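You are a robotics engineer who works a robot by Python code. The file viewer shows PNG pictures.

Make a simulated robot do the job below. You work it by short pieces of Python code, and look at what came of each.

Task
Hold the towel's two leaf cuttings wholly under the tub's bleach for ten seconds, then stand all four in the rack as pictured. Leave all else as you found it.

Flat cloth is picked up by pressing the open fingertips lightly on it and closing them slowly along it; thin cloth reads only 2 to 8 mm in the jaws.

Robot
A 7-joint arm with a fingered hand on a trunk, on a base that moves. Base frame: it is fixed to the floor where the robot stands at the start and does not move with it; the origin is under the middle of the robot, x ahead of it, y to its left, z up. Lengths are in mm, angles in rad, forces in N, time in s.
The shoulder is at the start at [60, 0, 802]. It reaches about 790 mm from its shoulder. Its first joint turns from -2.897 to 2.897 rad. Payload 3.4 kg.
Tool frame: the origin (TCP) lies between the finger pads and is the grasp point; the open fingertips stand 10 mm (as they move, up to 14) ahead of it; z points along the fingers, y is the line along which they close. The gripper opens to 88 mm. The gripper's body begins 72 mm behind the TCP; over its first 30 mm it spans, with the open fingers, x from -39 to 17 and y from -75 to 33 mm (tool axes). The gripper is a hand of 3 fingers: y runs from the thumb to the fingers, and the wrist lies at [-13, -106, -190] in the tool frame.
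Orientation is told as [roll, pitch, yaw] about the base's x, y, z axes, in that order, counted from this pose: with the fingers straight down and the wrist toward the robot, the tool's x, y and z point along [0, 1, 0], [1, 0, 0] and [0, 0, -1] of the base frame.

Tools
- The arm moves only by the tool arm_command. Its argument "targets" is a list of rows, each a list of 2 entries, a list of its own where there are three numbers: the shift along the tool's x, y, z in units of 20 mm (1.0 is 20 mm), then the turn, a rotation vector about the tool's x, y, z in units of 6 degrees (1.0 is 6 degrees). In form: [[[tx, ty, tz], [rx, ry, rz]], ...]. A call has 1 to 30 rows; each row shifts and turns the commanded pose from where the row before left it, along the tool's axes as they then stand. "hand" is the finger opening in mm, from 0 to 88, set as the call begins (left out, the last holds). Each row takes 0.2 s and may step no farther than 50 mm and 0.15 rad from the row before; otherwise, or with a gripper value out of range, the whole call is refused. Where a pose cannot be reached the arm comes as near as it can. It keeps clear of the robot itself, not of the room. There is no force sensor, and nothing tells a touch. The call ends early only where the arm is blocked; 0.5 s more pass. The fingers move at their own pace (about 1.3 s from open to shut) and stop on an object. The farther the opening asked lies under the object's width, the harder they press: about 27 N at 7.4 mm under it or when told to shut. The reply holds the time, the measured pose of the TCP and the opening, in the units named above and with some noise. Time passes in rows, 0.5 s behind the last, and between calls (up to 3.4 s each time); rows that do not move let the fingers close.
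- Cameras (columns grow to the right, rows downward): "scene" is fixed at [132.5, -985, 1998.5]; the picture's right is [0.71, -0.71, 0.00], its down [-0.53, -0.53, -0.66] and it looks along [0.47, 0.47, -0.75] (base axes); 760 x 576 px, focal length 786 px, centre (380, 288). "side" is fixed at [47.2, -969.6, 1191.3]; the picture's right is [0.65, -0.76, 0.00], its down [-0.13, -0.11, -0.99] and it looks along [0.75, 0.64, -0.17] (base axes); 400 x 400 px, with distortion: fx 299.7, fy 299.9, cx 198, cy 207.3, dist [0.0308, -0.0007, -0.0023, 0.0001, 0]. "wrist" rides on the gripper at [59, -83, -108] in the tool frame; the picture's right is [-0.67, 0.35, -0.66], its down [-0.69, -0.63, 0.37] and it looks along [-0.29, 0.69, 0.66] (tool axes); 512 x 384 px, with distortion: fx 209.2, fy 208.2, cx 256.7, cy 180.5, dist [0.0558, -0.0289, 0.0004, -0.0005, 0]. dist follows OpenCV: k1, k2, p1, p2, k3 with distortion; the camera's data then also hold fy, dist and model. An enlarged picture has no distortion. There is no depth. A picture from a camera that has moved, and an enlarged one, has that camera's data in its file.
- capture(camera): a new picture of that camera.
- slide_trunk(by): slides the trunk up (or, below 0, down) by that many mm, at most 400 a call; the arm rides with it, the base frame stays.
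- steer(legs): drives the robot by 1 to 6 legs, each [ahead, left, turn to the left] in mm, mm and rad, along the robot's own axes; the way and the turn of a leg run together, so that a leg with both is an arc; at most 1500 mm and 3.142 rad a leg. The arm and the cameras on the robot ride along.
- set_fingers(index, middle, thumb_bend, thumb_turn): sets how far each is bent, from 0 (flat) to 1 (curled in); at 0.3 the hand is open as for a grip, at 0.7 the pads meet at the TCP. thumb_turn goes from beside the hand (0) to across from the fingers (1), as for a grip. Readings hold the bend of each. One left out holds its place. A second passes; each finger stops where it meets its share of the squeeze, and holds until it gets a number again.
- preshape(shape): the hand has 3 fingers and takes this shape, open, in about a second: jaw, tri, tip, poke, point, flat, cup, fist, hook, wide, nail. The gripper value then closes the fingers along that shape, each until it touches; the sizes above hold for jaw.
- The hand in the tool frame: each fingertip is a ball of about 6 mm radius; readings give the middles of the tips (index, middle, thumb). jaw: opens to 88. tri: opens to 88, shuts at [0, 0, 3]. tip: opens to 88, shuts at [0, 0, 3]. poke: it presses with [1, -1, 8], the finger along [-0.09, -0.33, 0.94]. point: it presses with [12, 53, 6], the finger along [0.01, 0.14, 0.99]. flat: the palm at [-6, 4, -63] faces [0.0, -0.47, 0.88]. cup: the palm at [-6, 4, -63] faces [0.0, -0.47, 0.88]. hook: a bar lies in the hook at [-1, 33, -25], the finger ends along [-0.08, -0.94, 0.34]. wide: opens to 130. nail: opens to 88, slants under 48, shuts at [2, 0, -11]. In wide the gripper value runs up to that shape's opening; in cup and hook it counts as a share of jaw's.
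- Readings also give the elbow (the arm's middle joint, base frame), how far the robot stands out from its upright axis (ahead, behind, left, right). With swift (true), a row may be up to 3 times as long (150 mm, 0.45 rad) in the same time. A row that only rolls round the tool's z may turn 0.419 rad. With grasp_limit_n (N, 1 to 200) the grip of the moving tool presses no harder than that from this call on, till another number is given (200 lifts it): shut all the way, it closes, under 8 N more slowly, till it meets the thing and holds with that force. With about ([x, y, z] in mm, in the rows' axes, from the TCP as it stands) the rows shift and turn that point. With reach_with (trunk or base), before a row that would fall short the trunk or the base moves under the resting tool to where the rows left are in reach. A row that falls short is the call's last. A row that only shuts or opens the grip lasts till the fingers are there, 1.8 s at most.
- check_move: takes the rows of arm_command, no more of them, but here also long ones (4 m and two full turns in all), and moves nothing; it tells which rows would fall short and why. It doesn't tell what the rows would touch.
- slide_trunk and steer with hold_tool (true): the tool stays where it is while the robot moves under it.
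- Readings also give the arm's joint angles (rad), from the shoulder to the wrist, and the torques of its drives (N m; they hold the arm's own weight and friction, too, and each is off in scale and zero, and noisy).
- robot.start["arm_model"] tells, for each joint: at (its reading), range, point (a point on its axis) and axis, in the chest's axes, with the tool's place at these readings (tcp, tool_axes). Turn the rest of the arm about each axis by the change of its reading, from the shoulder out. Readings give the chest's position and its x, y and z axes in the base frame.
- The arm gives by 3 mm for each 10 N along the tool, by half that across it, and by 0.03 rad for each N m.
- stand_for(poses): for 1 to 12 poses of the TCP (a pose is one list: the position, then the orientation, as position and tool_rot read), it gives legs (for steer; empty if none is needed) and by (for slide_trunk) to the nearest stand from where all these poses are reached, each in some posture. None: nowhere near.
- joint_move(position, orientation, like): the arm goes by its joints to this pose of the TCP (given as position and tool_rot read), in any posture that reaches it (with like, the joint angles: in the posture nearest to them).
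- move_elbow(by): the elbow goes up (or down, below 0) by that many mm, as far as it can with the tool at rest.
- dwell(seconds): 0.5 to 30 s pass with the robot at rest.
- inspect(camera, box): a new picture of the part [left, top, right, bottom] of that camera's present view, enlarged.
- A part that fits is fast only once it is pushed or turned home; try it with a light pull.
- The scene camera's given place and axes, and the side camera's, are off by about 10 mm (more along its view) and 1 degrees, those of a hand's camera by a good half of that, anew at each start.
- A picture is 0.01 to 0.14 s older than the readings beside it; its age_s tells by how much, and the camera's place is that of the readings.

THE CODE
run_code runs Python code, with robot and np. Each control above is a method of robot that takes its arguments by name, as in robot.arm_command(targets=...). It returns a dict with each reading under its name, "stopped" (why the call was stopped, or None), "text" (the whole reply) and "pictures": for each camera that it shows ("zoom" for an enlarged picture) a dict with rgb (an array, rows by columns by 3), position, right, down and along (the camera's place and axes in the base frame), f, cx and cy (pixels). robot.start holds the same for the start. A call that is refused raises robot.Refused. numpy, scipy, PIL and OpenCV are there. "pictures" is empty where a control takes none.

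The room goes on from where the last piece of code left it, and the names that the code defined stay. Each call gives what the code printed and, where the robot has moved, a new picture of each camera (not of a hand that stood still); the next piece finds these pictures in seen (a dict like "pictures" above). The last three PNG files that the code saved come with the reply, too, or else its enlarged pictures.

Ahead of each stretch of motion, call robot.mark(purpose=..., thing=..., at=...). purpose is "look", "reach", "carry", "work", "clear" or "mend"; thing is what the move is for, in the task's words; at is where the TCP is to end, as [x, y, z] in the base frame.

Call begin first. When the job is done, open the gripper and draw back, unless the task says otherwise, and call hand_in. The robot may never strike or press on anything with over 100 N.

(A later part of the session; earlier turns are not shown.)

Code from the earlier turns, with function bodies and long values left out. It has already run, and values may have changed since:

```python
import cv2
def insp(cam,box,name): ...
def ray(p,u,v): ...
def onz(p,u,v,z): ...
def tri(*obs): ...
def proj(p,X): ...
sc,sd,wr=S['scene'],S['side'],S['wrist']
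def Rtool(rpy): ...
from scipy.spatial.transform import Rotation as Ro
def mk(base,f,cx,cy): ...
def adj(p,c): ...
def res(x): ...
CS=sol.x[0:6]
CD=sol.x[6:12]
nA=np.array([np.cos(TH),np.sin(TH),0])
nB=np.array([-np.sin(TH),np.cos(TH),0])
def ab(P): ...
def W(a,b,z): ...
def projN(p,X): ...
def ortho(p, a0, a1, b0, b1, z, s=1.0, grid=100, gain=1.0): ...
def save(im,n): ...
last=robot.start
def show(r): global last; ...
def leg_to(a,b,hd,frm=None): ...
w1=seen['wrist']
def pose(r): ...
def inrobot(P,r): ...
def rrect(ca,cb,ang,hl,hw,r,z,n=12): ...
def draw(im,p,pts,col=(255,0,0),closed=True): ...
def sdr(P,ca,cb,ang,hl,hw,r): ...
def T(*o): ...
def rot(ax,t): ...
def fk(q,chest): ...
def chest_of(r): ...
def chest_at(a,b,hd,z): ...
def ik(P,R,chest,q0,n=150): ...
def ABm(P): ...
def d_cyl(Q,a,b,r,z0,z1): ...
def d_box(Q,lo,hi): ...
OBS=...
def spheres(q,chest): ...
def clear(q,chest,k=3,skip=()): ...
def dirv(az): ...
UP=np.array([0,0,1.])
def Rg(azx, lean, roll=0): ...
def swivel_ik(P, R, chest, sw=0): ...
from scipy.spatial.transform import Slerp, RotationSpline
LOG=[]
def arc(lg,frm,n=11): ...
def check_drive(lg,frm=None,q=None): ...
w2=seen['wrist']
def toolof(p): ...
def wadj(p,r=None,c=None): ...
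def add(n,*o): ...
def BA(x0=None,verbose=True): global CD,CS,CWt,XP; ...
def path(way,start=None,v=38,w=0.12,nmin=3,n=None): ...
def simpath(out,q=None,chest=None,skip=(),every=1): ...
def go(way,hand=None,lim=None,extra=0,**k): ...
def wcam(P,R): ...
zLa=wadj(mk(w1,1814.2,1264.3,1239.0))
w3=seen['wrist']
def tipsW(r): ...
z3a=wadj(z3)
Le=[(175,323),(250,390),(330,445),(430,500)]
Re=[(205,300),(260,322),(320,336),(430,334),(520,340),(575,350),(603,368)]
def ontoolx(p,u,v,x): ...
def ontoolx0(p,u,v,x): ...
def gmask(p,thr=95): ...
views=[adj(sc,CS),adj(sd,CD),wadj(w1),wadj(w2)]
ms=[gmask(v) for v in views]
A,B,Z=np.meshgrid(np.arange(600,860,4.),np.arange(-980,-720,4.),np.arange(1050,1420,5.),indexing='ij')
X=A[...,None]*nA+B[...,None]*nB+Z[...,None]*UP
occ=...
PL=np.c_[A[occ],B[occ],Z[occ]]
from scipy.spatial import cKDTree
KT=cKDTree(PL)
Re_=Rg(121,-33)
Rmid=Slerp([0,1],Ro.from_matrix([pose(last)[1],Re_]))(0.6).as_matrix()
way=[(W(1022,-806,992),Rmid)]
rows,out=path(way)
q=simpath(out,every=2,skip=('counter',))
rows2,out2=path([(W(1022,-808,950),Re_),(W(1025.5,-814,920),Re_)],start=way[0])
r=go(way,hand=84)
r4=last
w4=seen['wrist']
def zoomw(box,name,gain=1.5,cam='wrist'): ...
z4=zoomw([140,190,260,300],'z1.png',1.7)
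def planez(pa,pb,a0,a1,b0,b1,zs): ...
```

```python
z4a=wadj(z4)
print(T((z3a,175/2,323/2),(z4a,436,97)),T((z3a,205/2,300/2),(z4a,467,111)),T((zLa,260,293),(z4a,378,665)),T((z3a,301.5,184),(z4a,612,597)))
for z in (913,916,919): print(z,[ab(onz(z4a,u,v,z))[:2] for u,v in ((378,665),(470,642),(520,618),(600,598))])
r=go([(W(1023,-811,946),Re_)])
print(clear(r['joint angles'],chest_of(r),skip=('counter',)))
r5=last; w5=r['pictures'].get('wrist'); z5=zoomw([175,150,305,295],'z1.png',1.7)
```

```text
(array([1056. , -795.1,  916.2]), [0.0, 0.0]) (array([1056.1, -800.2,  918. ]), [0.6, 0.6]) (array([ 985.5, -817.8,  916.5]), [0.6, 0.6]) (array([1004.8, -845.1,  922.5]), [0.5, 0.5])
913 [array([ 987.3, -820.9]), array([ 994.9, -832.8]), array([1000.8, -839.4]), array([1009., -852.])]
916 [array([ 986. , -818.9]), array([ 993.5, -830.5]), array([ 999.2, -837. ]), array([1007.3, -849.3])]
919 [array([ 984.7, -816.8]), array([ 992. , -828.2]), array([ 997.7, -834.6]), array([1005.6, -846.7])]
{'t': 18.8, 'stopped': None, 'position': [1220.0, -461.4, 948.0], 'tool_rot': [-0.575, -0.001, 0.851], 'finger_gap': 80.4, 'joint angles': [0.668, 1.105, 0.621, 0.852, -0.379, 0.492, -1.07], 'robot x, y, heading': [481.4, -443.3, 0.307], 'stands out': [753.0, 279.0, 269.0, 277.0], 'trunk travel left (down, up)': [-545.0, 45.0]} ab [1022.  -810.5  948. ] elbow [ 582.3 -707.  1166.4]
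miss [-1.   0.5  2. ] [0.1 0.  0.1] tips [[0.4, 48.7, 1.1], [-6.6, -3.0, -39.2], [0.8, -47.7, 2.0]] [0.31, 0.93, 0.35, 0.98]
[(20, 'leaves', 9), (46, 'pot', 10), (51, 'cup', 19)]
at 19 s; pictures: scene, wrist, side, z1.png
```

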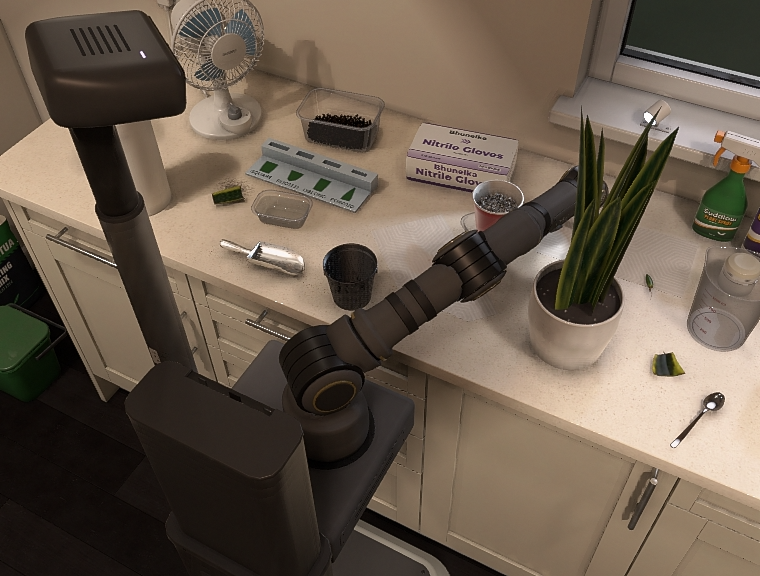

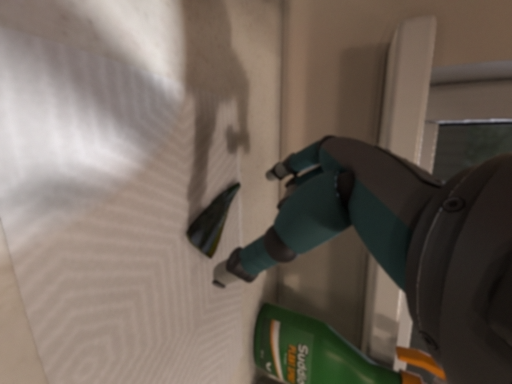

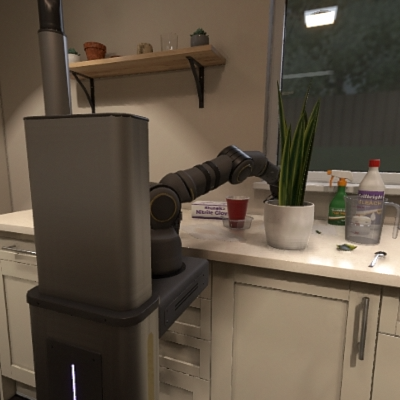

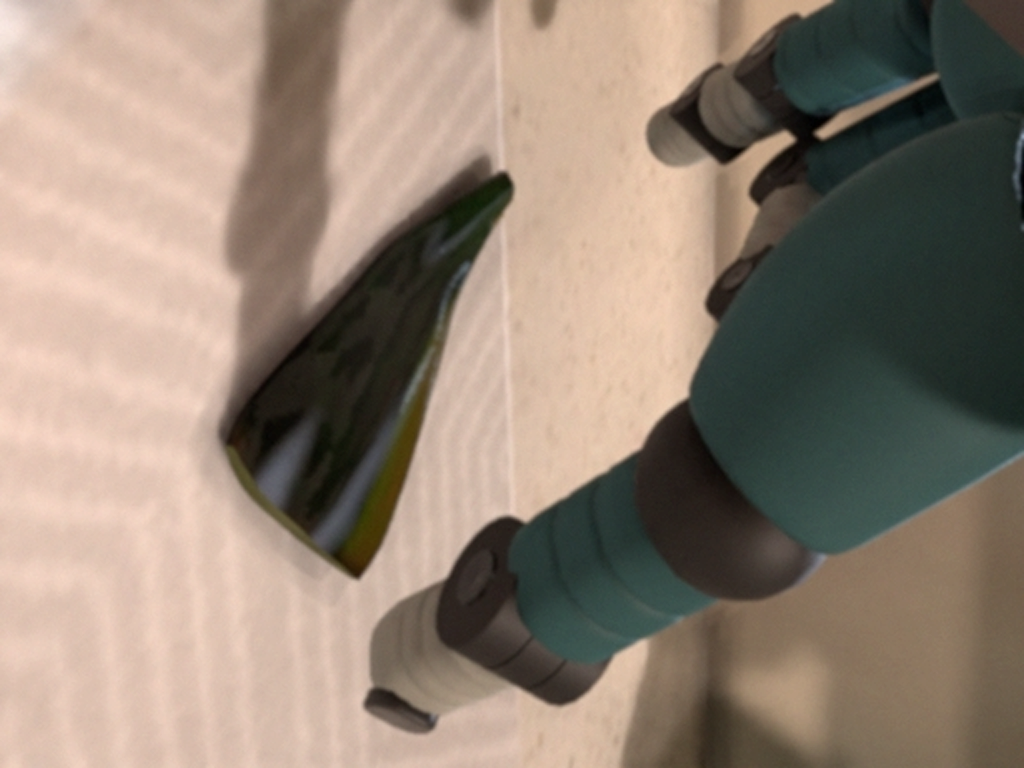

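```python
LOG.append((r5,dict(seen))); w5=seen['wrist']
def crop(p,b,k=3): return cv2.resize(p['rgb'][b[1]:b[3],b[0]:b[2]],None,fx=k,fy=k,interpolation=cv2.INTER_CUBIC)
bs=(510,90,700,390); bd=(240,70,340,270)
a=[crop(p,bs,2) for p in (sc,LOG[-2][1]['scene'],seen['scene'])]
save(np.hstack(a+[np.clip(128+2*(a[2].astype(int)-a[1]),0,255).astype('u1')]),'z1.png')
a=[crop(p,bd,3) for p in (sd,LOG[-2][1]['side'],seen['side'])]
save(np.hstack(a+[np.clip(128+2*(a[2].astype(int)-a[1]),0,255).astype('u1')]),'z2.png')
print(r4['joint torques'],r5['joint torques'])
print(ABm(spheres(r5['joint angles'],chest_of(r5))[:16,:3]))
```

```text
[-0.16, -19.26, 1.57, -4.69, 0.07, -0.77, -0.02] [-0.74, -19.54, 2.64, -4.39, 0.05, -0.64, 0.1]
[[ 381.2 -570.6 1071.8]
 [ 432.3 -604.7 1094.8]
 [ 483.5 -638.9 1117.7]
 [ 534.6 -673.1 1140.7]
 [ 585.7 -707.2 1163.7]
 [ 615.5 -715.2 1158.7]
 [ 653.9 -725.4 1152.2]
 [ 692.2 -735.5 1145.8]
 [ 730.5 -745.7 1139.3]
 [ 768.8 -755.9 1132.8]
 [ 807.2 -766.1 1126.4]
 [ 845.5 -776.3 1119.9]
 [ 883.8 -786.5 1113.5]
 [ 883.9 -786.7 1113.8]
 [ 913.4 -789.2 1086.9]
 [ 942.9 -791.6 1060. ]]
at 19 s; pictures: z1.png, z2.png
```

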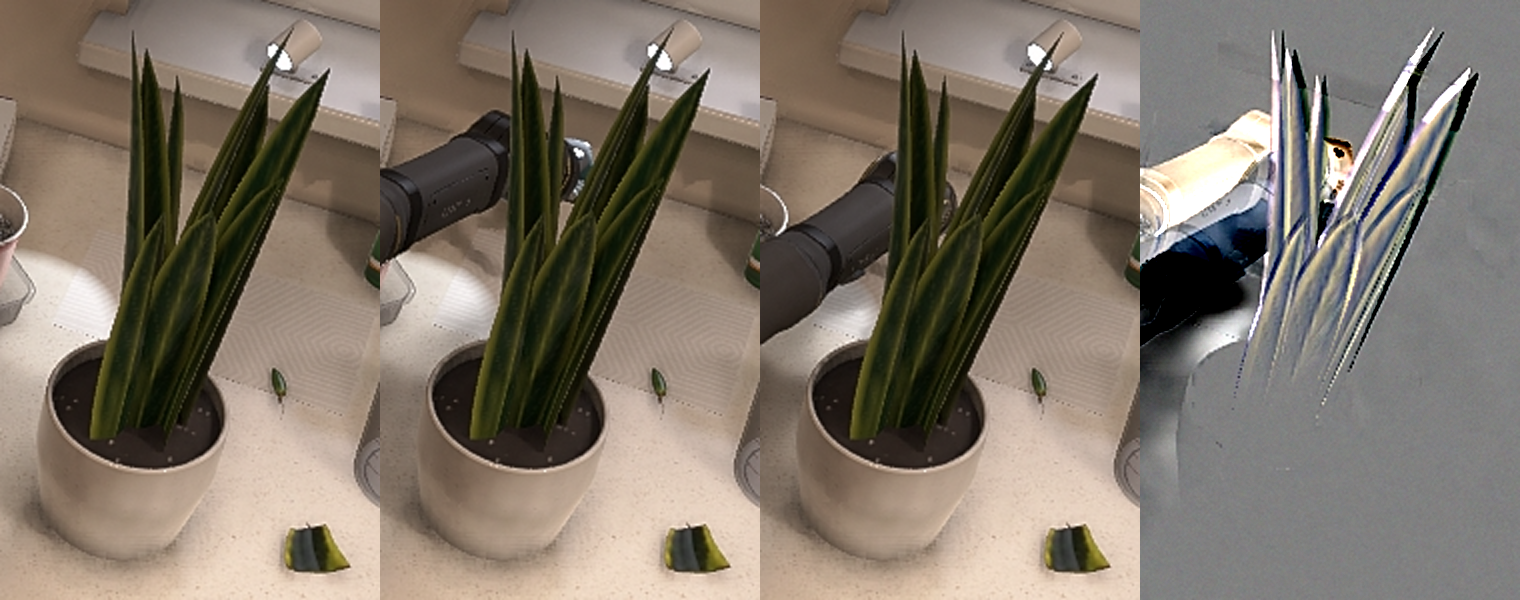

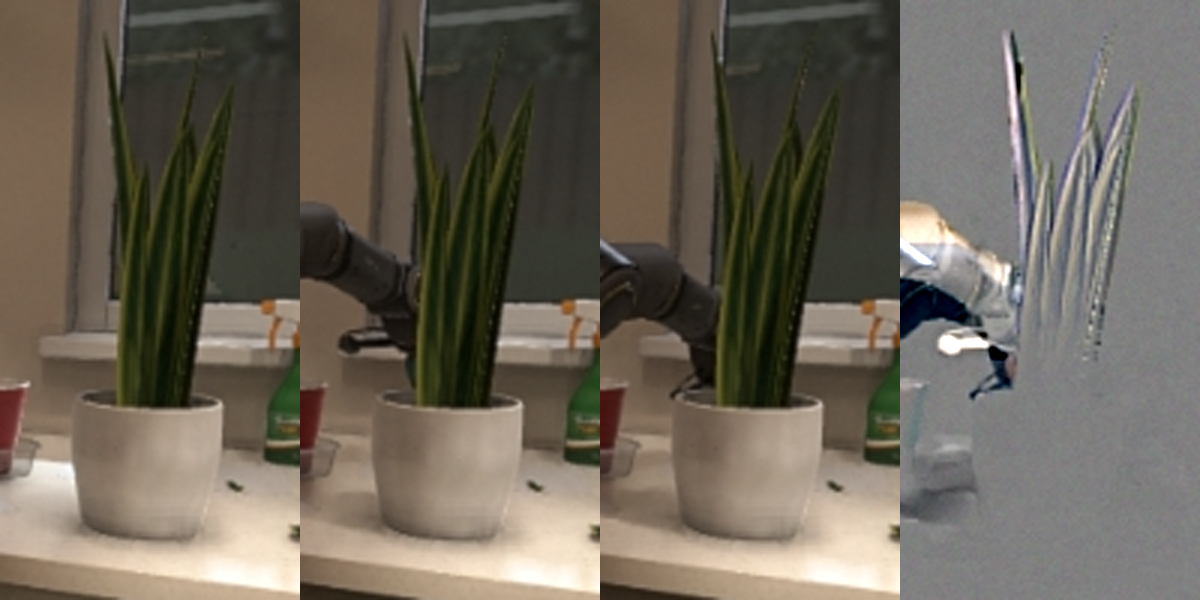

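```python
robot.mark(purpose='mend',thing='forearm away from the plant',at=last['position'])
r=show(robot.move_elbow(by=20)); print(r['joint torques'],clear(r['joint angles'],chest_of(r),skip=('counter',)))
r6=r
z6=zoomw([175,150,305,295],'z1.png',1.7)
z5a=wadj(z5)
print('tipL',T((z3a,175/2,323/2),(z4a,436,97),(z5a,504,172)),'tipR',T((z3a,205/2,300/2),(z4a,467,111),(z5a,514,190)))
print('bL',T((z4a,378,665),(z5a,227,443)),'bR',T((z3a,301.5,184),(z5a,359,578)))
```

```text
{'t': 19.7, 'stopped': None, 'position': [1220.0, -461.4, 948.1], 'tool_rot': [-0.576, 0.002, 0.851], 'finger_gap': 80.4, 'joint angles': [0.635, 1.086, 0.538, 0.85, -0.26, 0.483, -1.124], 'robot x, y, heading': [481.4, -443.3, 0.307], 'stands out': [753.0, 279.0, 269.0, 277.0], 'trunk travel left (down, up)': [-545.0, 45.0]} ab [1022.  -810.5  948.1] elbow [ 587.3 -701.3 1165. ]
[-1.05, -19.47, 2.23, -4.32, 0.23, -0.73, -0.04] [(22, 'leaves', 9), (48, 'pot', 10), (51, 'cup', 19)]
tipL (array([1056.3, -795.4,  915.9]), [0.2, 0.2, 0.4]) tipR (array([1055.5, -799.4,  918.8]), [0.9, 0.2, 0.7])
bL (array([ 986.6, -819.9,  914.6]), [0.1, 0.1]) bR (array([1005.6, -846.6,  919.9]), [0.3, 0.3])
at 20 s; pictures: scene, wrist, side, z1.png
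```

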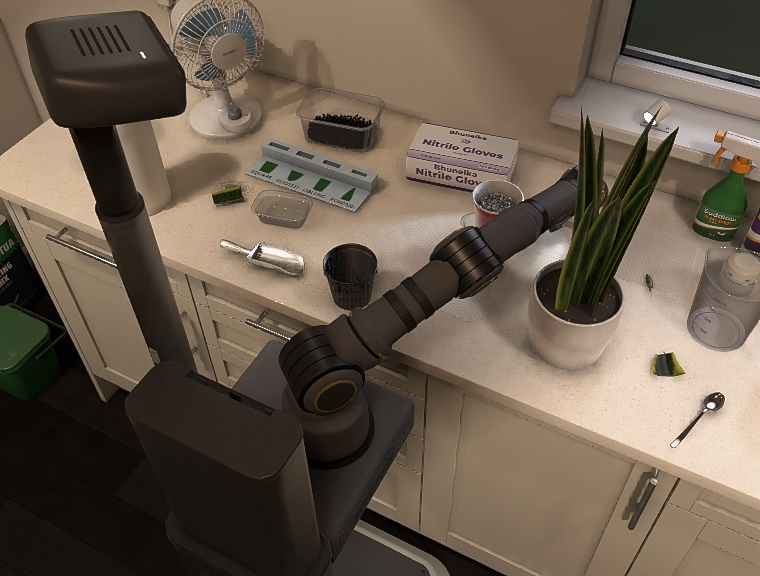

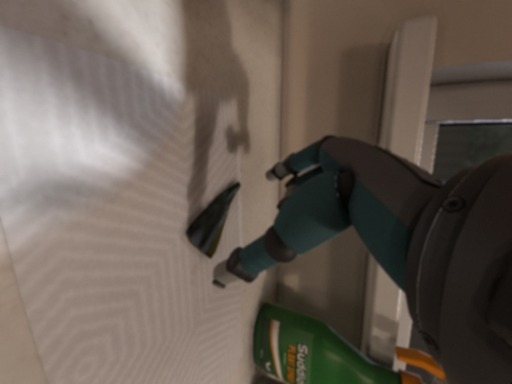

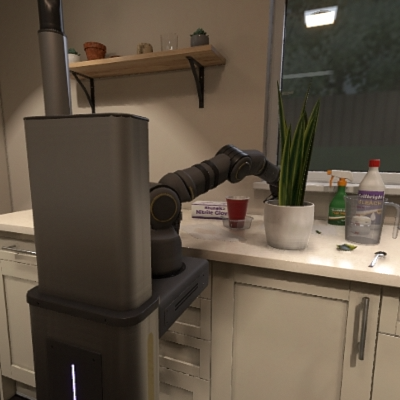

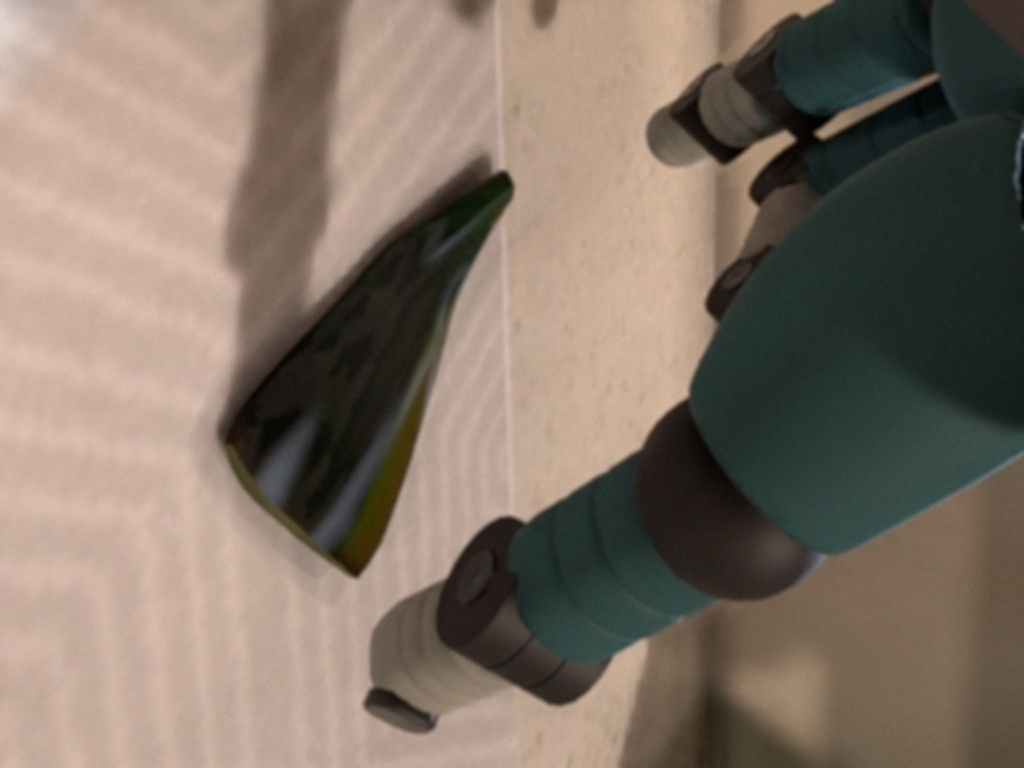

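```python
OBS['leaves']=lambda Q:np.minimum(d_cyl(Q,727,-852,62,900,1220),d_cyl(Q,727,-852,85,1200,1410))
print(clear(r5['joint angles'],chest_of(r5),skip=('counter',)),clear(r6['joint angles'],chest_of(r6),skip=('counter',)))
tipP=W(1056,-797.5,917); basP=W(996,-833,914.5)
mid=(tipP+basP)/2; azL=np.degrees(np.arctan2(*(ab(tipP-basP)[[1,0]]))); print(ab(mid),azL,np.linalg.norm(tipP-basP))
for lean in (-33,-38,-42,-46):
    R=Rg(azL+90,lean); C=mid.copy(); C[2]=918; Pg=C-R@[0.5,0,2]
    rows,out=path([(Pg,R)]); q=last['joint angles']
    for p,r_ in out: q,ep,er=ik(p,r_,chest_of(last),q)
    print(lean,ab(Pg),clear(q,chest_of(last),4))
```

```text
[(-1, 'leaves', 9), (46, 'pot', 10), (51, 'cup', 19)] [(1, 'leaves', 9), (48, 'pot', 10), (51, 'cup', 19)]
[1026.  -815.2  915.8] 30.611388406867555 69.76030389842073
-33 [1025.7 -814.7  919.9] [(1, 'leaves', 9), (22, 'counter', 23), (27, 'pot', 10), (39, 'cuptub', 19)]
-38 [1025.6 -814.5  919.9] [(7, 'leaves', 9), (20, 'counter', 23), (27, 'pot', 10), (31, 'cuptub', 19)]
-42 [1025.5 -814.4  919.8] [(13, 'leaves', 9), (19, 'counter', 23), (26, 'cuptub', 19), (27, 'pot', 10)]
-46 [1025.4 -814.3  919.7] [(17, 'counter', 23), (21, 'leaves', 9), (22, 'cup', 13), (23, 'cuptub', 19)]
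at 20 s; pictures: none, as the robot has not moved
```

```python
azL=34.3; R=Rg(azL+90,-45); C=tipP-34.8*dirv(azL); C[2]=917.8; Pg=C-R@[0.5,0,2]
rows,out=path([(Pg+[0,0,14],R),(Pg,R)],v=12,w=0.08); simpath(out)
robot.mark(purpose='reach',thing='pointed leaf cutting on the towel',at=Pg.tolist())
r=go([(Pg+[0,0,14],R),(Pg,R)],v=12,w=0.08)
print(ABm(tipsW(r)),r['joint torques'])
z7=zoomw([195,145,305,305],'z1.png',1.7)
```

```text
0 [1023. -812.  947.] err 0 0.0 [0.64, 1.07, 0.53, 0.89, -0.27, 0.44, -1.13] [(2, 'leaves', 9), (47, 'pot', 10)]
1 [1025. -814.  944.] err 0 0.0 [0.65, 1.06, 0.52, 0.95, -0.29, 0.35, -1.15] [(2, 'leaves', 9), (41, 'pot', 10)]
2 [1026. -816.  939.] err 0 0.0 [0.65, 1.05, 0.51, 1.01, -0.31, 0.26, -1.17] [(3, 'leaves', 9), (34, 'pot', 10)]
3 [1027. -816.  933.] err 0 0.0 [0.65, 1.04, 0.49, 1.06, -0.33, 0.17, -1.18] [(4, 'leaves', 9), (26, 'pot', 10)]
4 [1027. -816.  924.] err 0 0.0 [0.65, 1.05, 0.49, 1.06, -0.33, 0.16, -1.18] [(4, 'leaves', 9), (20, 'pot', 10)]
5 [1027. -816.  920.] err 0 0.0 [0.65, 1.06, 0.49, 1.06, -0.34, 0.15, -1.18] [(4, 'leaves', 9), (17, 'pot', 10)]
{'t': 21.4, 'stopped': None, 'position': [1227.1, -464.9, 919.1], 'tool_rot': [-0.785, -0.003, 0.907], 'finger_gap': 80.4, 'joint angles': [0.653, 1.066, 0.49, 1.059, -0.333, 0.147, -1.185], 'robot x, y, heading': [481.4, -443.3, 0.307], 'stands out': [756.0, 279.0, 269.0, 284.0], 'trunk travel left (down, up)': [-545.0, 45.0]} ab [1027.7 -816.   919.1] elbow [ 586.  -705.8 1169.6]
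miss [ 1.   0.3 -0.5] [ 0.1 -0.1 -0. ] tips [[0.4, 48.7, 1.1], [-6.6, -3.0, -39.2], [0.8, -47.7, 2.0]] [0.31, 0.93, 0.35, 0.98]
[[1068.2 -789.   918.2]
 [1012.1 -798.7  951.5]
 [ 988.7 -843.5  917. ]] [-0.41, -19.08, 2.3, -4.18, 0.07, -0.86, 0.06]
at 21 s; pictures: scene, wrist, side, z1.png
```

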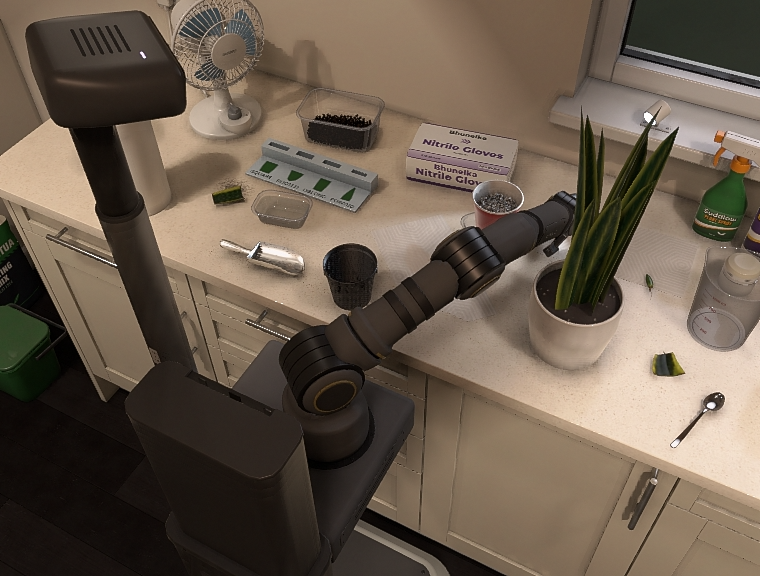

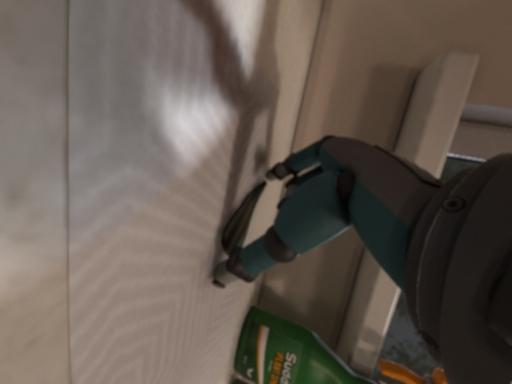

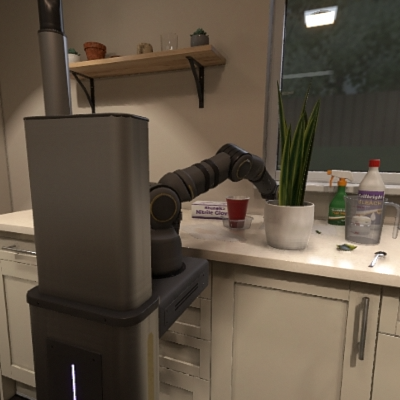

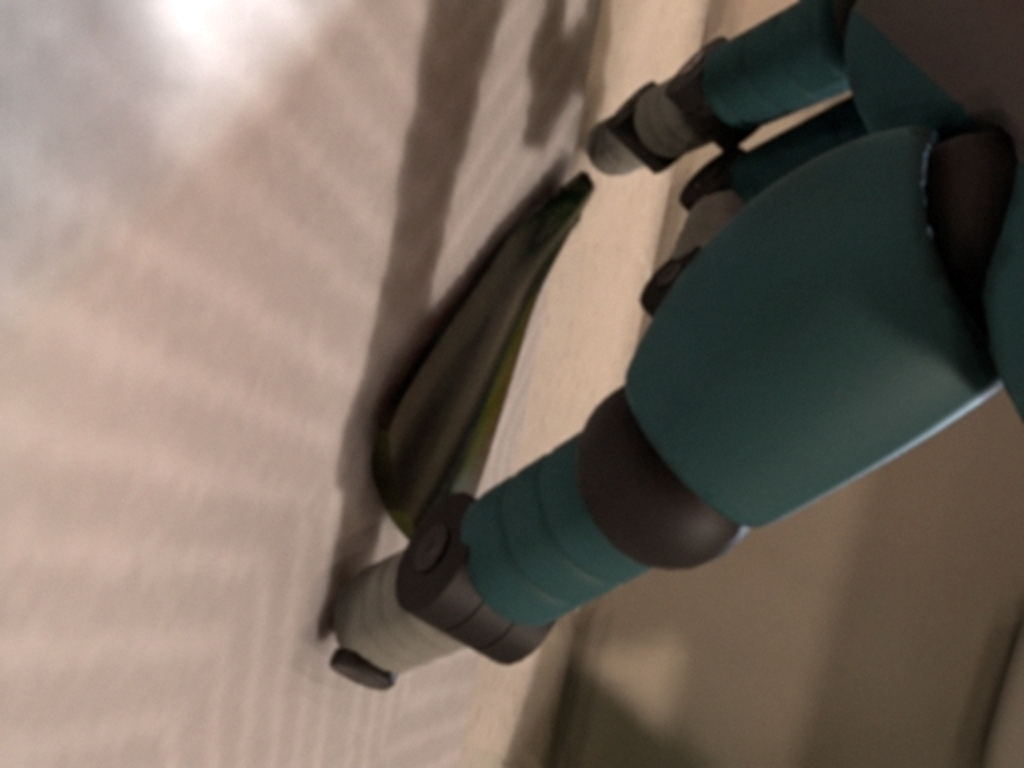

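```python
Z0=[[0,0,0],[0,0,0]]
def grip(hand,lim=None,n=1):
    kw={} if lim is None else dict(grasp_limit_n=lim)
    r=show(robot.arm_command(targets=[Z0]*n,hand=hand,**kw)); print(r['fingertips'],r['bend'],ABm(tipsW(r))); return r
r=grip(0,4)
z8=zoomw([195,145,305,305],'z1.png',1.7)
```

```text
{'t': 22.7, 'stopped': None, 'position': [1226.9, -465.0, 919.6], 'tool_rot': [-0.785, -0.003, 0.907], 'finger_gap': 64.3, 'joint angles': [0.653, 1.065, 0.49, 1.061, -0.333, 0.147, -1.183], 'robot x, y, heading': [481.4, -443.3, 0.307], 'stands out': [745.0, 279.0, 269.0, 276.0], 'trunk travel left (down, up)': [-545.0, 45.0]} ab [1027.4 -816.   919.6] elbow [ 586.  -705.8 1169.6]
[[-0.2, 35.2, 3.7], [-7.1, -2.7, -42.6], [0.6, -32.0, 2.6]] [0.43, 0.96, 0.41, 1.0] [[1058.1 -798.5  917.2]
 [1011.  -796.9  954.7]
 [1001.8 -835.2  917.2]]
at 23 s; pictures: scene, wrist, side, z1.png
```

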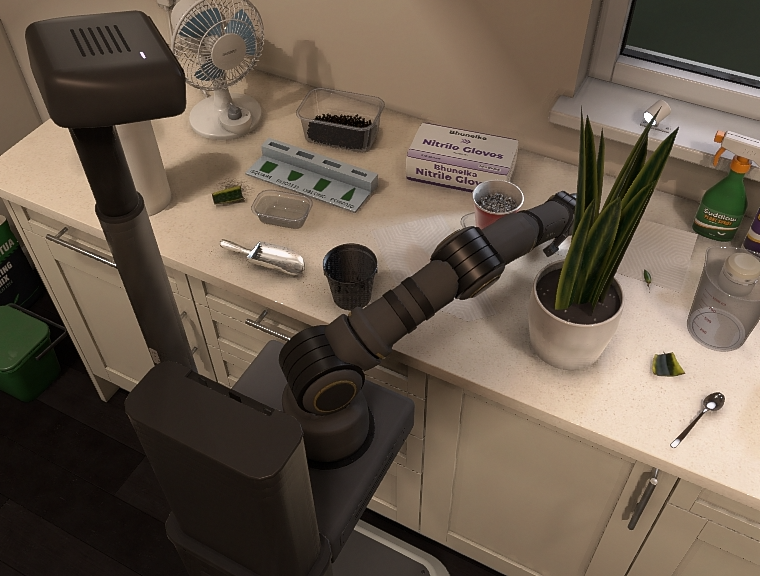

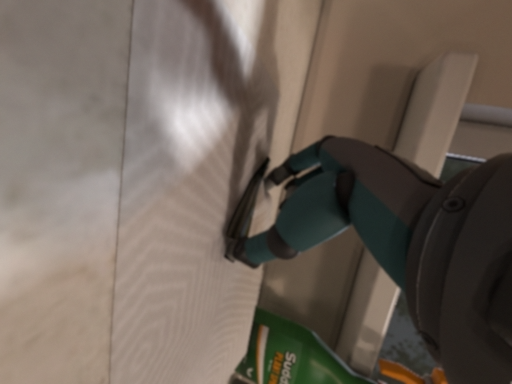

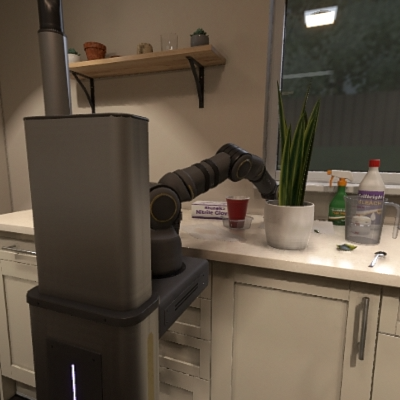

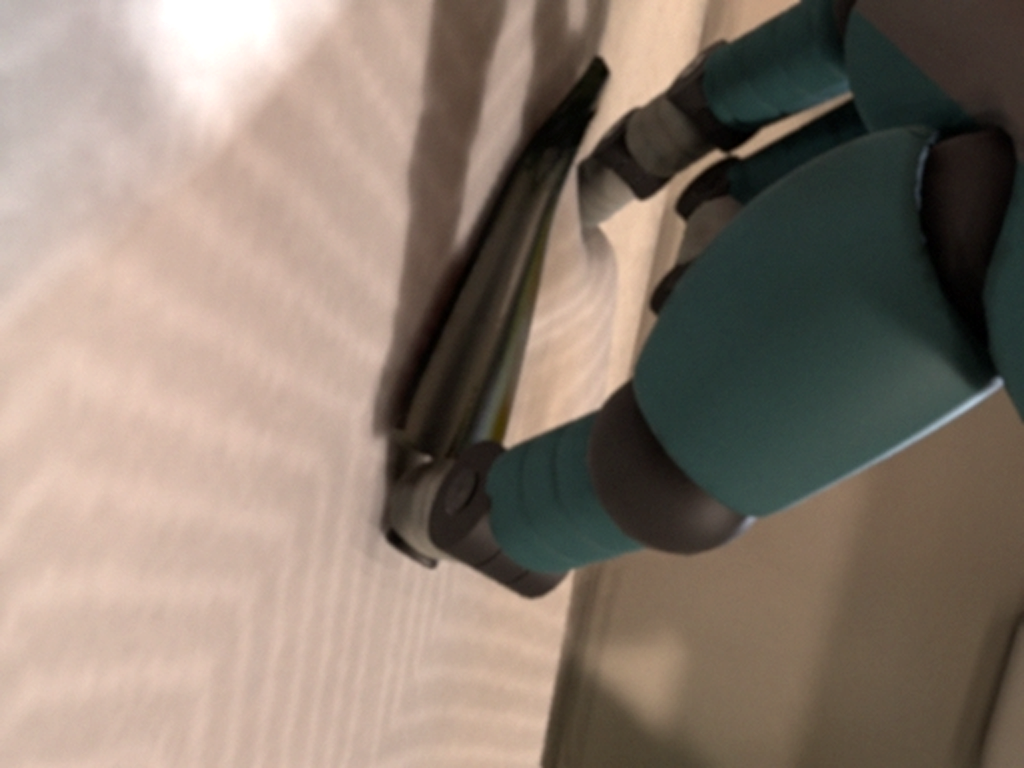

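```python
c=robot.capture(camera='wrist'); print({k:v for k,v in c.items() if k not in('pictures',)})
z9=zoomw([195,145,305,305],'z1.png',1.7)
z9s=zoomw([560,180,720,320],'z2.png',1.2,'scene')
```

```text
{'stopped': None, 'text': 'taken', 'taken': ''}
at 23 s; pictures: z1.png, z2.png
```

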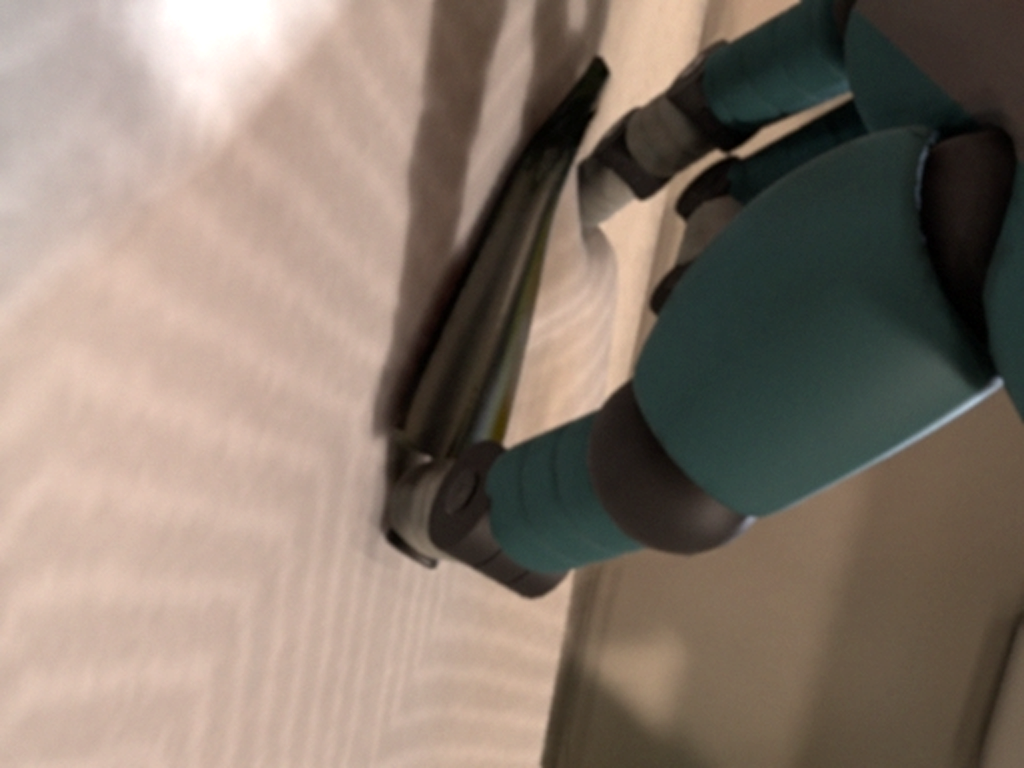

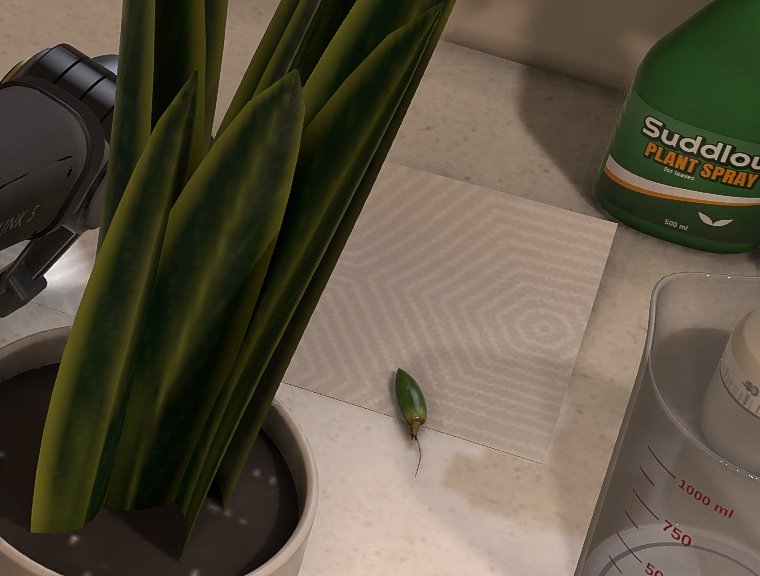

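```python
robot.mark(purpose='mend',thing='towel and pointed leaf cutting',at=last['position'])
r=grip(84)
z10=zoomw([195,145,305,305],'z1.png',1.7)
```

```text
{'t': 24.0, 'stopped': None, 'position': [1227.0, -465.0, 919.3], 'tool_rot': [-0.785, -0.003, 0.907], 'finger_gap': 85.4, 'joint angles': [0.653, 1.066, 0.49, 1.061, -0.333, 0.147, -1.183], 'robot x, y, heading': [481.4, -443.3, 0.307], 'stands out': [756.0, 279.0, 269.0, 285.0], 'trunk travel left (down, up)': [-545.0, 45.0]} ab [1027.5 -816.   919.3] elbow [ 586.  -705.8 1169.6]
[[0.3, 48.6, 1.9], [-7.4, -3.9, -40.2], [0.1, -49.4, 1.9]] [0.32, 0.93, 0.32, 0.97] [[1068.3 -789.6  917.9]
 [1011.2 -799.1  953. ]
 [ 987.4 -844.9  917.7]]
at 24 s; pictures: scene, wrist, side, z1.png
```

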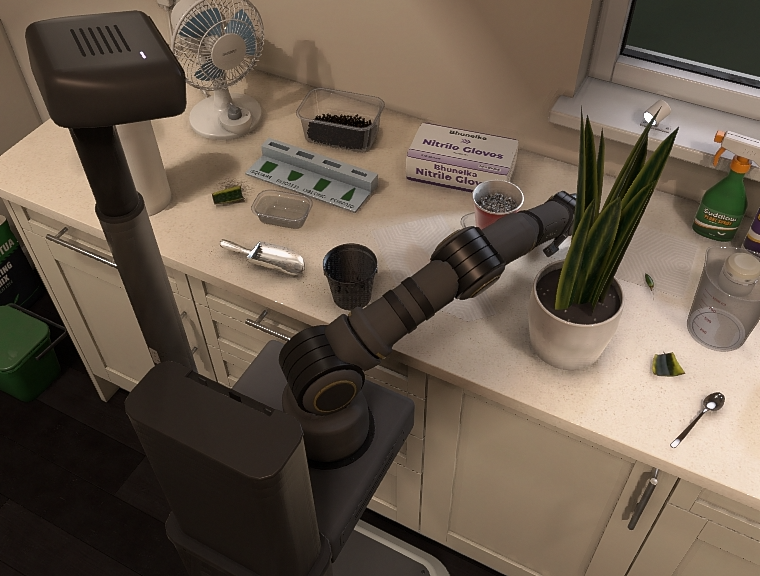

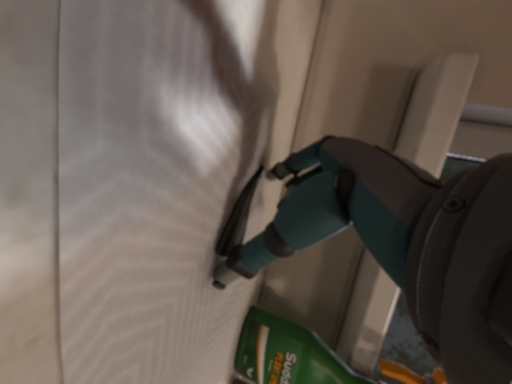

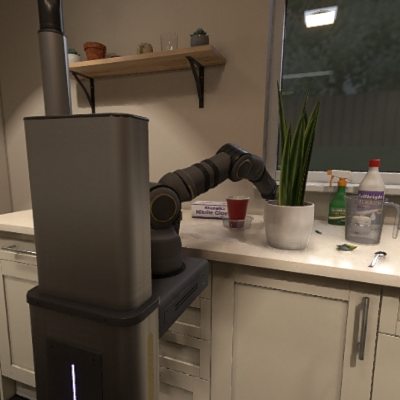

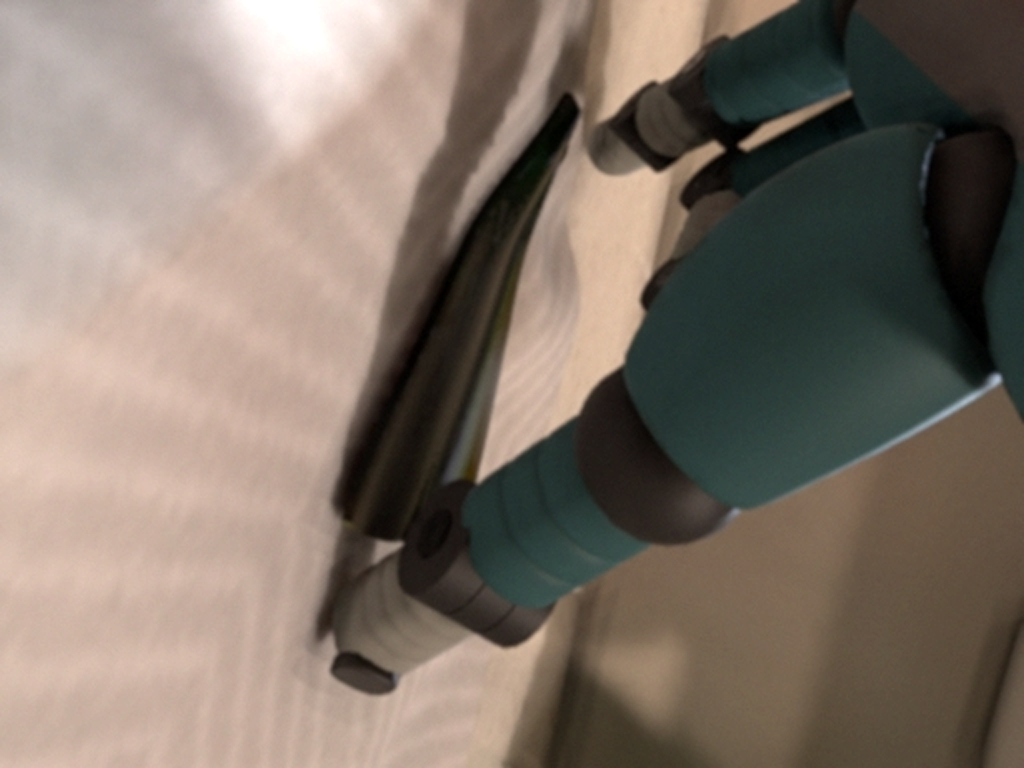

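```python
z10a=wadj(z10)
for z in (915,917,919,921,924): print(z,[ab(onz(z10a,u,v,z))[:2] for u,v in ((567,93),(580,110),(343,518),(385,540))], np.linalg.norm(onz(z10a,567,93,z)-onz(z10a,343,518,915)))
print(np.linalg.norm(np.array([1056.3,-795.4,915.9])-[986.6,-819.9,914.6]))
print(ab(z10a['position']))
```

```text
915 [array([1038.6, -780.1]), array([1049. , -783.4]), array([ 979.2, -828. ]), array([ 993.5, -837.8])] 76.33489738051553
917 [array([1031.4, -779.5]), array([1041.3, -782.6]), array([ 974.7, -825.2]), array([ 988.3, -834.6])] 71.31521179428398
919 [array([1024.2, -778.9]), array([1033.6, -781.9]), array([ 970.2, -822.4]), array([ 983.1, -831.3])] 66.76494359797735
921 [array([1017. , -778.3]), array([1025.9, -781.1]), array([ 965.7, -819.6]), array([ 978., -828.])] 62.786235268778476
924 [array([1006.2, -777.3]), array([1014.4, -779.9]), array([ 958.9, -815.4]), array([ 970.3, -823.2])] 58.142460000149256
73.89201580685149
[ 880.2 -766.4  958.9]
at 24 s; pictures: none, as the robot has not moved
```

```python
def curve3(pa,ca,pb,cb,zs=np.arange(905,935,.1)):
    cb=np.array(cb,float); t=np.linspace(0,len(cb)-1,400); cbd=np.c_[np.interp(t,np.arange(len(cb)),cb[:,0]),np.interp(t,np.arange(len(cb)),cb[:,1])]
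    kt=cKDTree(cbd); out=[]
    for u,v in ca:
        o,d=ray(pa,u,v); X=o+d*((zs-o[2])/d[2])[:,None]; uu,vv=projN(pb,X); dd=kt.query(np.c_[uu,vv])[0]; k=dd.argmin(); out.append(np.r_[ab(X[k]),dd[k]])
    return np.array(out)
z7a=wadj(z7)
L4=[(378,665),(366,620),(370,500),(378,340),(390,270),(415,170),(436,97)]
L5=[(227,443),(260,385),(330,305),(390,242),(450,205),(504,172)]
L7=[(378,430),(420,362),(480,275),(530,215),(580,175)]
R4=[(467,111),(472,170),(482,235),(515,310),(560,420),(595,510),(606,560)]
R5=[(514,190),(480,245),(450,310),(430,390),(400,490),(380,550),(359,578)]
R7=[(593,185),(575,225),(540,290),(510,380),(490,450),(478,490)]
R3=[(u/2,v/2) for u,v in Re]; L3=[(u/2,v/2) for u,v in Le]
print(curve3(z4a,L4,z7a,L7)); print(curve3(z3a,L3,z5a,L5)); print(curve3(z3a,R3,z5a,R5)); print(curve3(z3a,R3,z7a,R7))
```

```text
[[ 986.8 -820.1  914.2    0.7]
 [ 990.  -815.8  915.1    0.3]
 [1002.6 -810.7  914.5    0.3]
 [1020.3 -802.7  915.     0.3]
 [1029.9 -800.4  914.6    0.2]
 [1044.6 -797.4  915.2    0.2]
 [1056.9 -795.6  915.2    0.3]]
[[1056.2 -795.2  915.9    3.7]
 [1036.1 -794.1  923.8    0.1]
 [1024.8 -803.   912.6    0.1]
 [1007.4 -809.3  913.5    0.1]]
[[1057.  -801.6  916.     0.2]
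 [1048.  -806.1  916.7    0.2]
 [1040.1 -812.4  916.8    0.3]
 [1029.5 -827.8  916.8    0.4]
 [1018.8 -839.   918.4    0.4]
 [1011.1 -844.7  919.9    0.3]
 [1005.3 -845.6  921.     0.2]]
[[1056.5 -801.1  917.1    0.2]
 [1047.7 -805.6  917.6    0.2]
 [1040.1 -812.4  916.8    0.3]
 [1029.3 -827.6  917.2    0.2]
 [1018.7 -838.8  918.8    0.2]
 [1010.1 -842.3  923.6   48. ]
 [1004.  -841.9  926.5   72.6]]
at 24 s; pictures: none, as the robot has not moved
```

```python
for az in (40,47,54):
  for lean in (5,12,20,28):
    R=Rg(az,lean); Pg=W(1000,-819,920)
    Rm=Slerp([0,1],Ro.from_matrix([pose(last)[1],R]))(0.15).as_matrix()
    rows,out=path([(W(1024,-806,950),Rm),(W(1002,-805,965),R),(Pg,R)]); q=last['joint angles']; worst=(999,)
    for p,r_ in out:
        q,ep,er=ik(p,r_,chest_of(last),q); worst=min(worst,clear(q,chest_of(last),1,('counter',))[0])
    print(az,lean,round(ep),np.round(q,2).tolist(),clear(q,chest_of(last),2,('counter',)),worst)
```

```text
40 5 0 [0.17, 1.17, -0.48, 0.68, 0.2, 0.74, 0.56] [(40, 'cup', 20), (56, 'leaves', 9)] (1, 'cup', 19)
40 12 0 [0.2, 1.09, -0.39, 0.84, 0.25, 0.6, 0.51] [(41, 'leaves', 9), (42, 'cup', 20)] (3, 'cup', 19)
40 20 0 [0.29, 1.01, -0.24, 0.97, 0.32, 0.46, 0.41] [(20, 'leaves', 9), (39, 'pot', 13)] (7, 'cup', 19)
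40 28 0 [0.42, 0.97, -0.05, 1.06, 0.39, 0.34, 0.28] [(-2, 'leaves', 10), (13, 'pot', 13)] (-2, 'leaves', 10)
47 5 0 [0.23, 1.13, -0.35, 0.72, 0.16, 0.69, 0.41] [(37, 'cup', 20), (44, 'leaves', 9)] (3, 'cup', 19)
47 12 0 [0.3, 1.07, -0.23, 0.83, 0.21, 0.58, 0.34] [(25, 'leaves', 9), (43, 'cup', 20)] (6, 'cup', 19)
47 20 0 [0.41, 1.02, -0.07, 0.93, 0.27, 0.48, 0.25] [(2, 'leaves', 9), (32, 'pot', 13)] (2, 'leaves', 9)
47 28 0 [0.55, 1.01, 0.12, 1.0, 0.34, 0.4, 0.13] [(-21, 'leaves', 9), (8, 'pot', 13)] (-21, 'leaves', 9)
54 5 0 [0.31, 1.11, -0.2, 0.73, 0.12, 0.66, 0.25] [(30, 'leaves', 9), (37, 'cup', 20)] (6, 'cup', 19)
54 12 0 [0.39, 1.08, -0.07, 0.8, 0.17, 0.59, 0.18] [(9, 'leaves', 9), (42, 'pot', 10)] (9, 'leaves', 9)
54 20 0 [0.51, 1.06, 0.09, 0.86, 0.23, 0.53, 0.09] [(-14, 'leaves', 9), (27, 'pot', 11)] (-14, 'leaves', 9)
54 28 0 [0.63, 1.07, 0.26, 0.9, 0.29, 0.49, -0.0] [(-38, 'leaves', 9), (7, 'pot', 13)] (-38, 'leaves', 9)
at 24 s; pictures: none, as the robot has not moved
```

```python
Rt=Rg(50,5); SL=Slerp([0,1],Ro.from_matrix([pose(last)[1],Rt]))
def worstc(out,q=None,chest=None,skip=('counter',)):
    q=last['joint angles'] if q is None else q; chest=chest_of(last) if chest is None else chest; w=(999,); e=0
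    for p,r_ in out:
        q,ep,er=ik(p,r_,chest,q); e=max(e,ep+er*300); w=min(w,clear(q,chest,1,skip)[0])
    return w,round(e,1),q
best=[]
for a in (1015,1030):
  for b in (-805,-820):
    for z in (975,1000,1020):
        way=[(W(1026,-810,942),SL(0.04).as_matrix()),(W(a,b,z),SL(0.5).as_matrix()),(W(995,-806,965),Rt)]
        rows,out=path(way); w,e,q=worstc(out[4:]); print(a,b,z,w,e,len(rows))
c=wcam(W(995,-806,965),Rt); print([proj(c,x).round() for x in (W(1036,-780,916),W(979,-828,915),W(987,-860,920))])
```

```text
1015 -805 975 (6, 'cup', 19) 0.1 15
1015 -805 1000 (14, 'cup', 19) 0.1 15
1015 -805 1020 (20, 'leaves', 9) 0.1 15
1015 -820 975 (20, 'cup', 19) 0.1 15
1015 -820 1000 (16, 'leaves', 9) 0.1 15
1015 -820 1020 (12, 'leaves', 9) 0.1 15
1030 -805 975 (11, 'cup', 19) 0.1 15
1030 -805 1000 (16, 'cup', 19) 0.1 15
1030 -805 1020 (23, 'cup', 19) 0.1 15
1030 -820 975 (23, 'cup', 19) 0.1 15
1030 -820 1000 (21, 'leaves', 9) 0.1 15
1030 -820 1020 (16, 'leaves', 9) 0.1 15
[array([192., 187.]), array([245., 245.]), array([271., 234.])]
at 24 s; pictures: none, as the robot has not moved
```

```python
for Pq in (W(980,-800,965),W(985,-815,960),W(975,-810,965),W(975,-790,965)):
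    c=wcam(Pq,Rt); way=[(W(1026,-811,942),SL(0.04).as_matrix()),(W(1028,-820,985),SL(0.5).as_matrix()),(Pq,Rt)]
    rows,out=path(way); w,e,q=worstc(out[4:]); print(ab(Pq),[proj(c,x).round() for x in (W(1036,-780,916),W(979,-828,915),W(987,-860,920))],w,clear(q,chest_of(last),2,('counter',)))
```

```text
[ 980. -800.  965.] [array([197., 173.]), array([247., 229.]), array([272., 220.])] (24, 'cup', 19) [(28, 'leaves', 9), (40, 'cup', 19)]
[ 985. -815.  960.] [array([183., 174.]), array([238., 234.]), array([266., 223.])] (22, 'leaves', 9) [(22, 'leaves', 9), (47, 'cup', 19)]
[ 975. -810.  965.] [array([186., 167.]), array([238., 225.]), array([264., 215.])] (20, 'leaves', 9) [(20, 'leaves', 9), (43, 'cup', 19)]
[ 975. -790.  965.] [array([206., 170.]), array([254., 224.]), array([278., 215.])] (24, 'cup', 19) [(34, 'cup', 19), (34, 'leaves', 9)]
at 24 s; pictures: none, as the robot has not moved
```

```python
Pq=W(983,-810,962)
r=go([(W(1026,-811,942),SL(0.04).as_matrix())],v=15)
way=[(W(1028,-820,985),SL(0.5).as_matrix()),(Pq,Rt)]
r=go(way,hand=46)
print(clear(r['joint angles'],chest_of(r),skip=('counter',)))
z11=zoomw([170,150,300,275],'z1.png',1.7)
```

```text
{'t': 25.1, 'stopped': None, 'position': [1223.2, -460.8, 941.2], 'tool_rot': [-0.754, -0.024, 0.856], 'finger_gap': 85.3, 'joint angles': [0.614, 0.991, 0.428, 1.089, -0.293, 0.169, -1.093], 'robot x, y, heading': [481.4, -443.3, 0.307], 'stands out': [755.0, 279.0, 269.0, 278.0], 'trunk travel left (down, up)': [-545.0, 45.0]} ab [1025.2 -810.9  941.2] elbow [ 582.3 -697.5 1190.7]
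miss [-0.8  0.1 -0.8] [-0.   0.1 -0.1] tips [[0.3, 48.6, 1.9], [-7.4, -3.9, -40.2], [0.1, -49.4, 1.9]] [0.32, 0.93, 0.32, 0.97]
{'t': 28.6, 'stopped': None, 'position': [1183.6, -473.5, 962.5], 'tool_rot': [0.089, -0.001, -0.39], 'finger_gap': 45.8, 'joint angles': [0.26, 0.937, -0.229, 0.911, 0.061, 0.667, 0.356], 'robot x, y, heading': [481.4, -443.3, 0.307], 'stands out': [701.0, 279.0, 269.0, 281.0], 'trunk travel left (down, up)': [-545.0, 45.0]} ab [ 983.6 -810.9  962.5] elbow [ 599.1 -636.  1198.4]
miss [ 0.6 -0.9  0.5] [ 0.1 -0.1 -0. ] tips [[-0.1, 28.8, 3.3], [-7.5, -3.1, -38.6], [-0.1, -29.1, 1.6]] [0.48, 0.93, 0.5, 1.0]
[(22, 'leaves', 9), (45, 'cup', 19), (86, 'pot', 14)]
at 29 s; pictures: scene, wrist, side, z1.png
```

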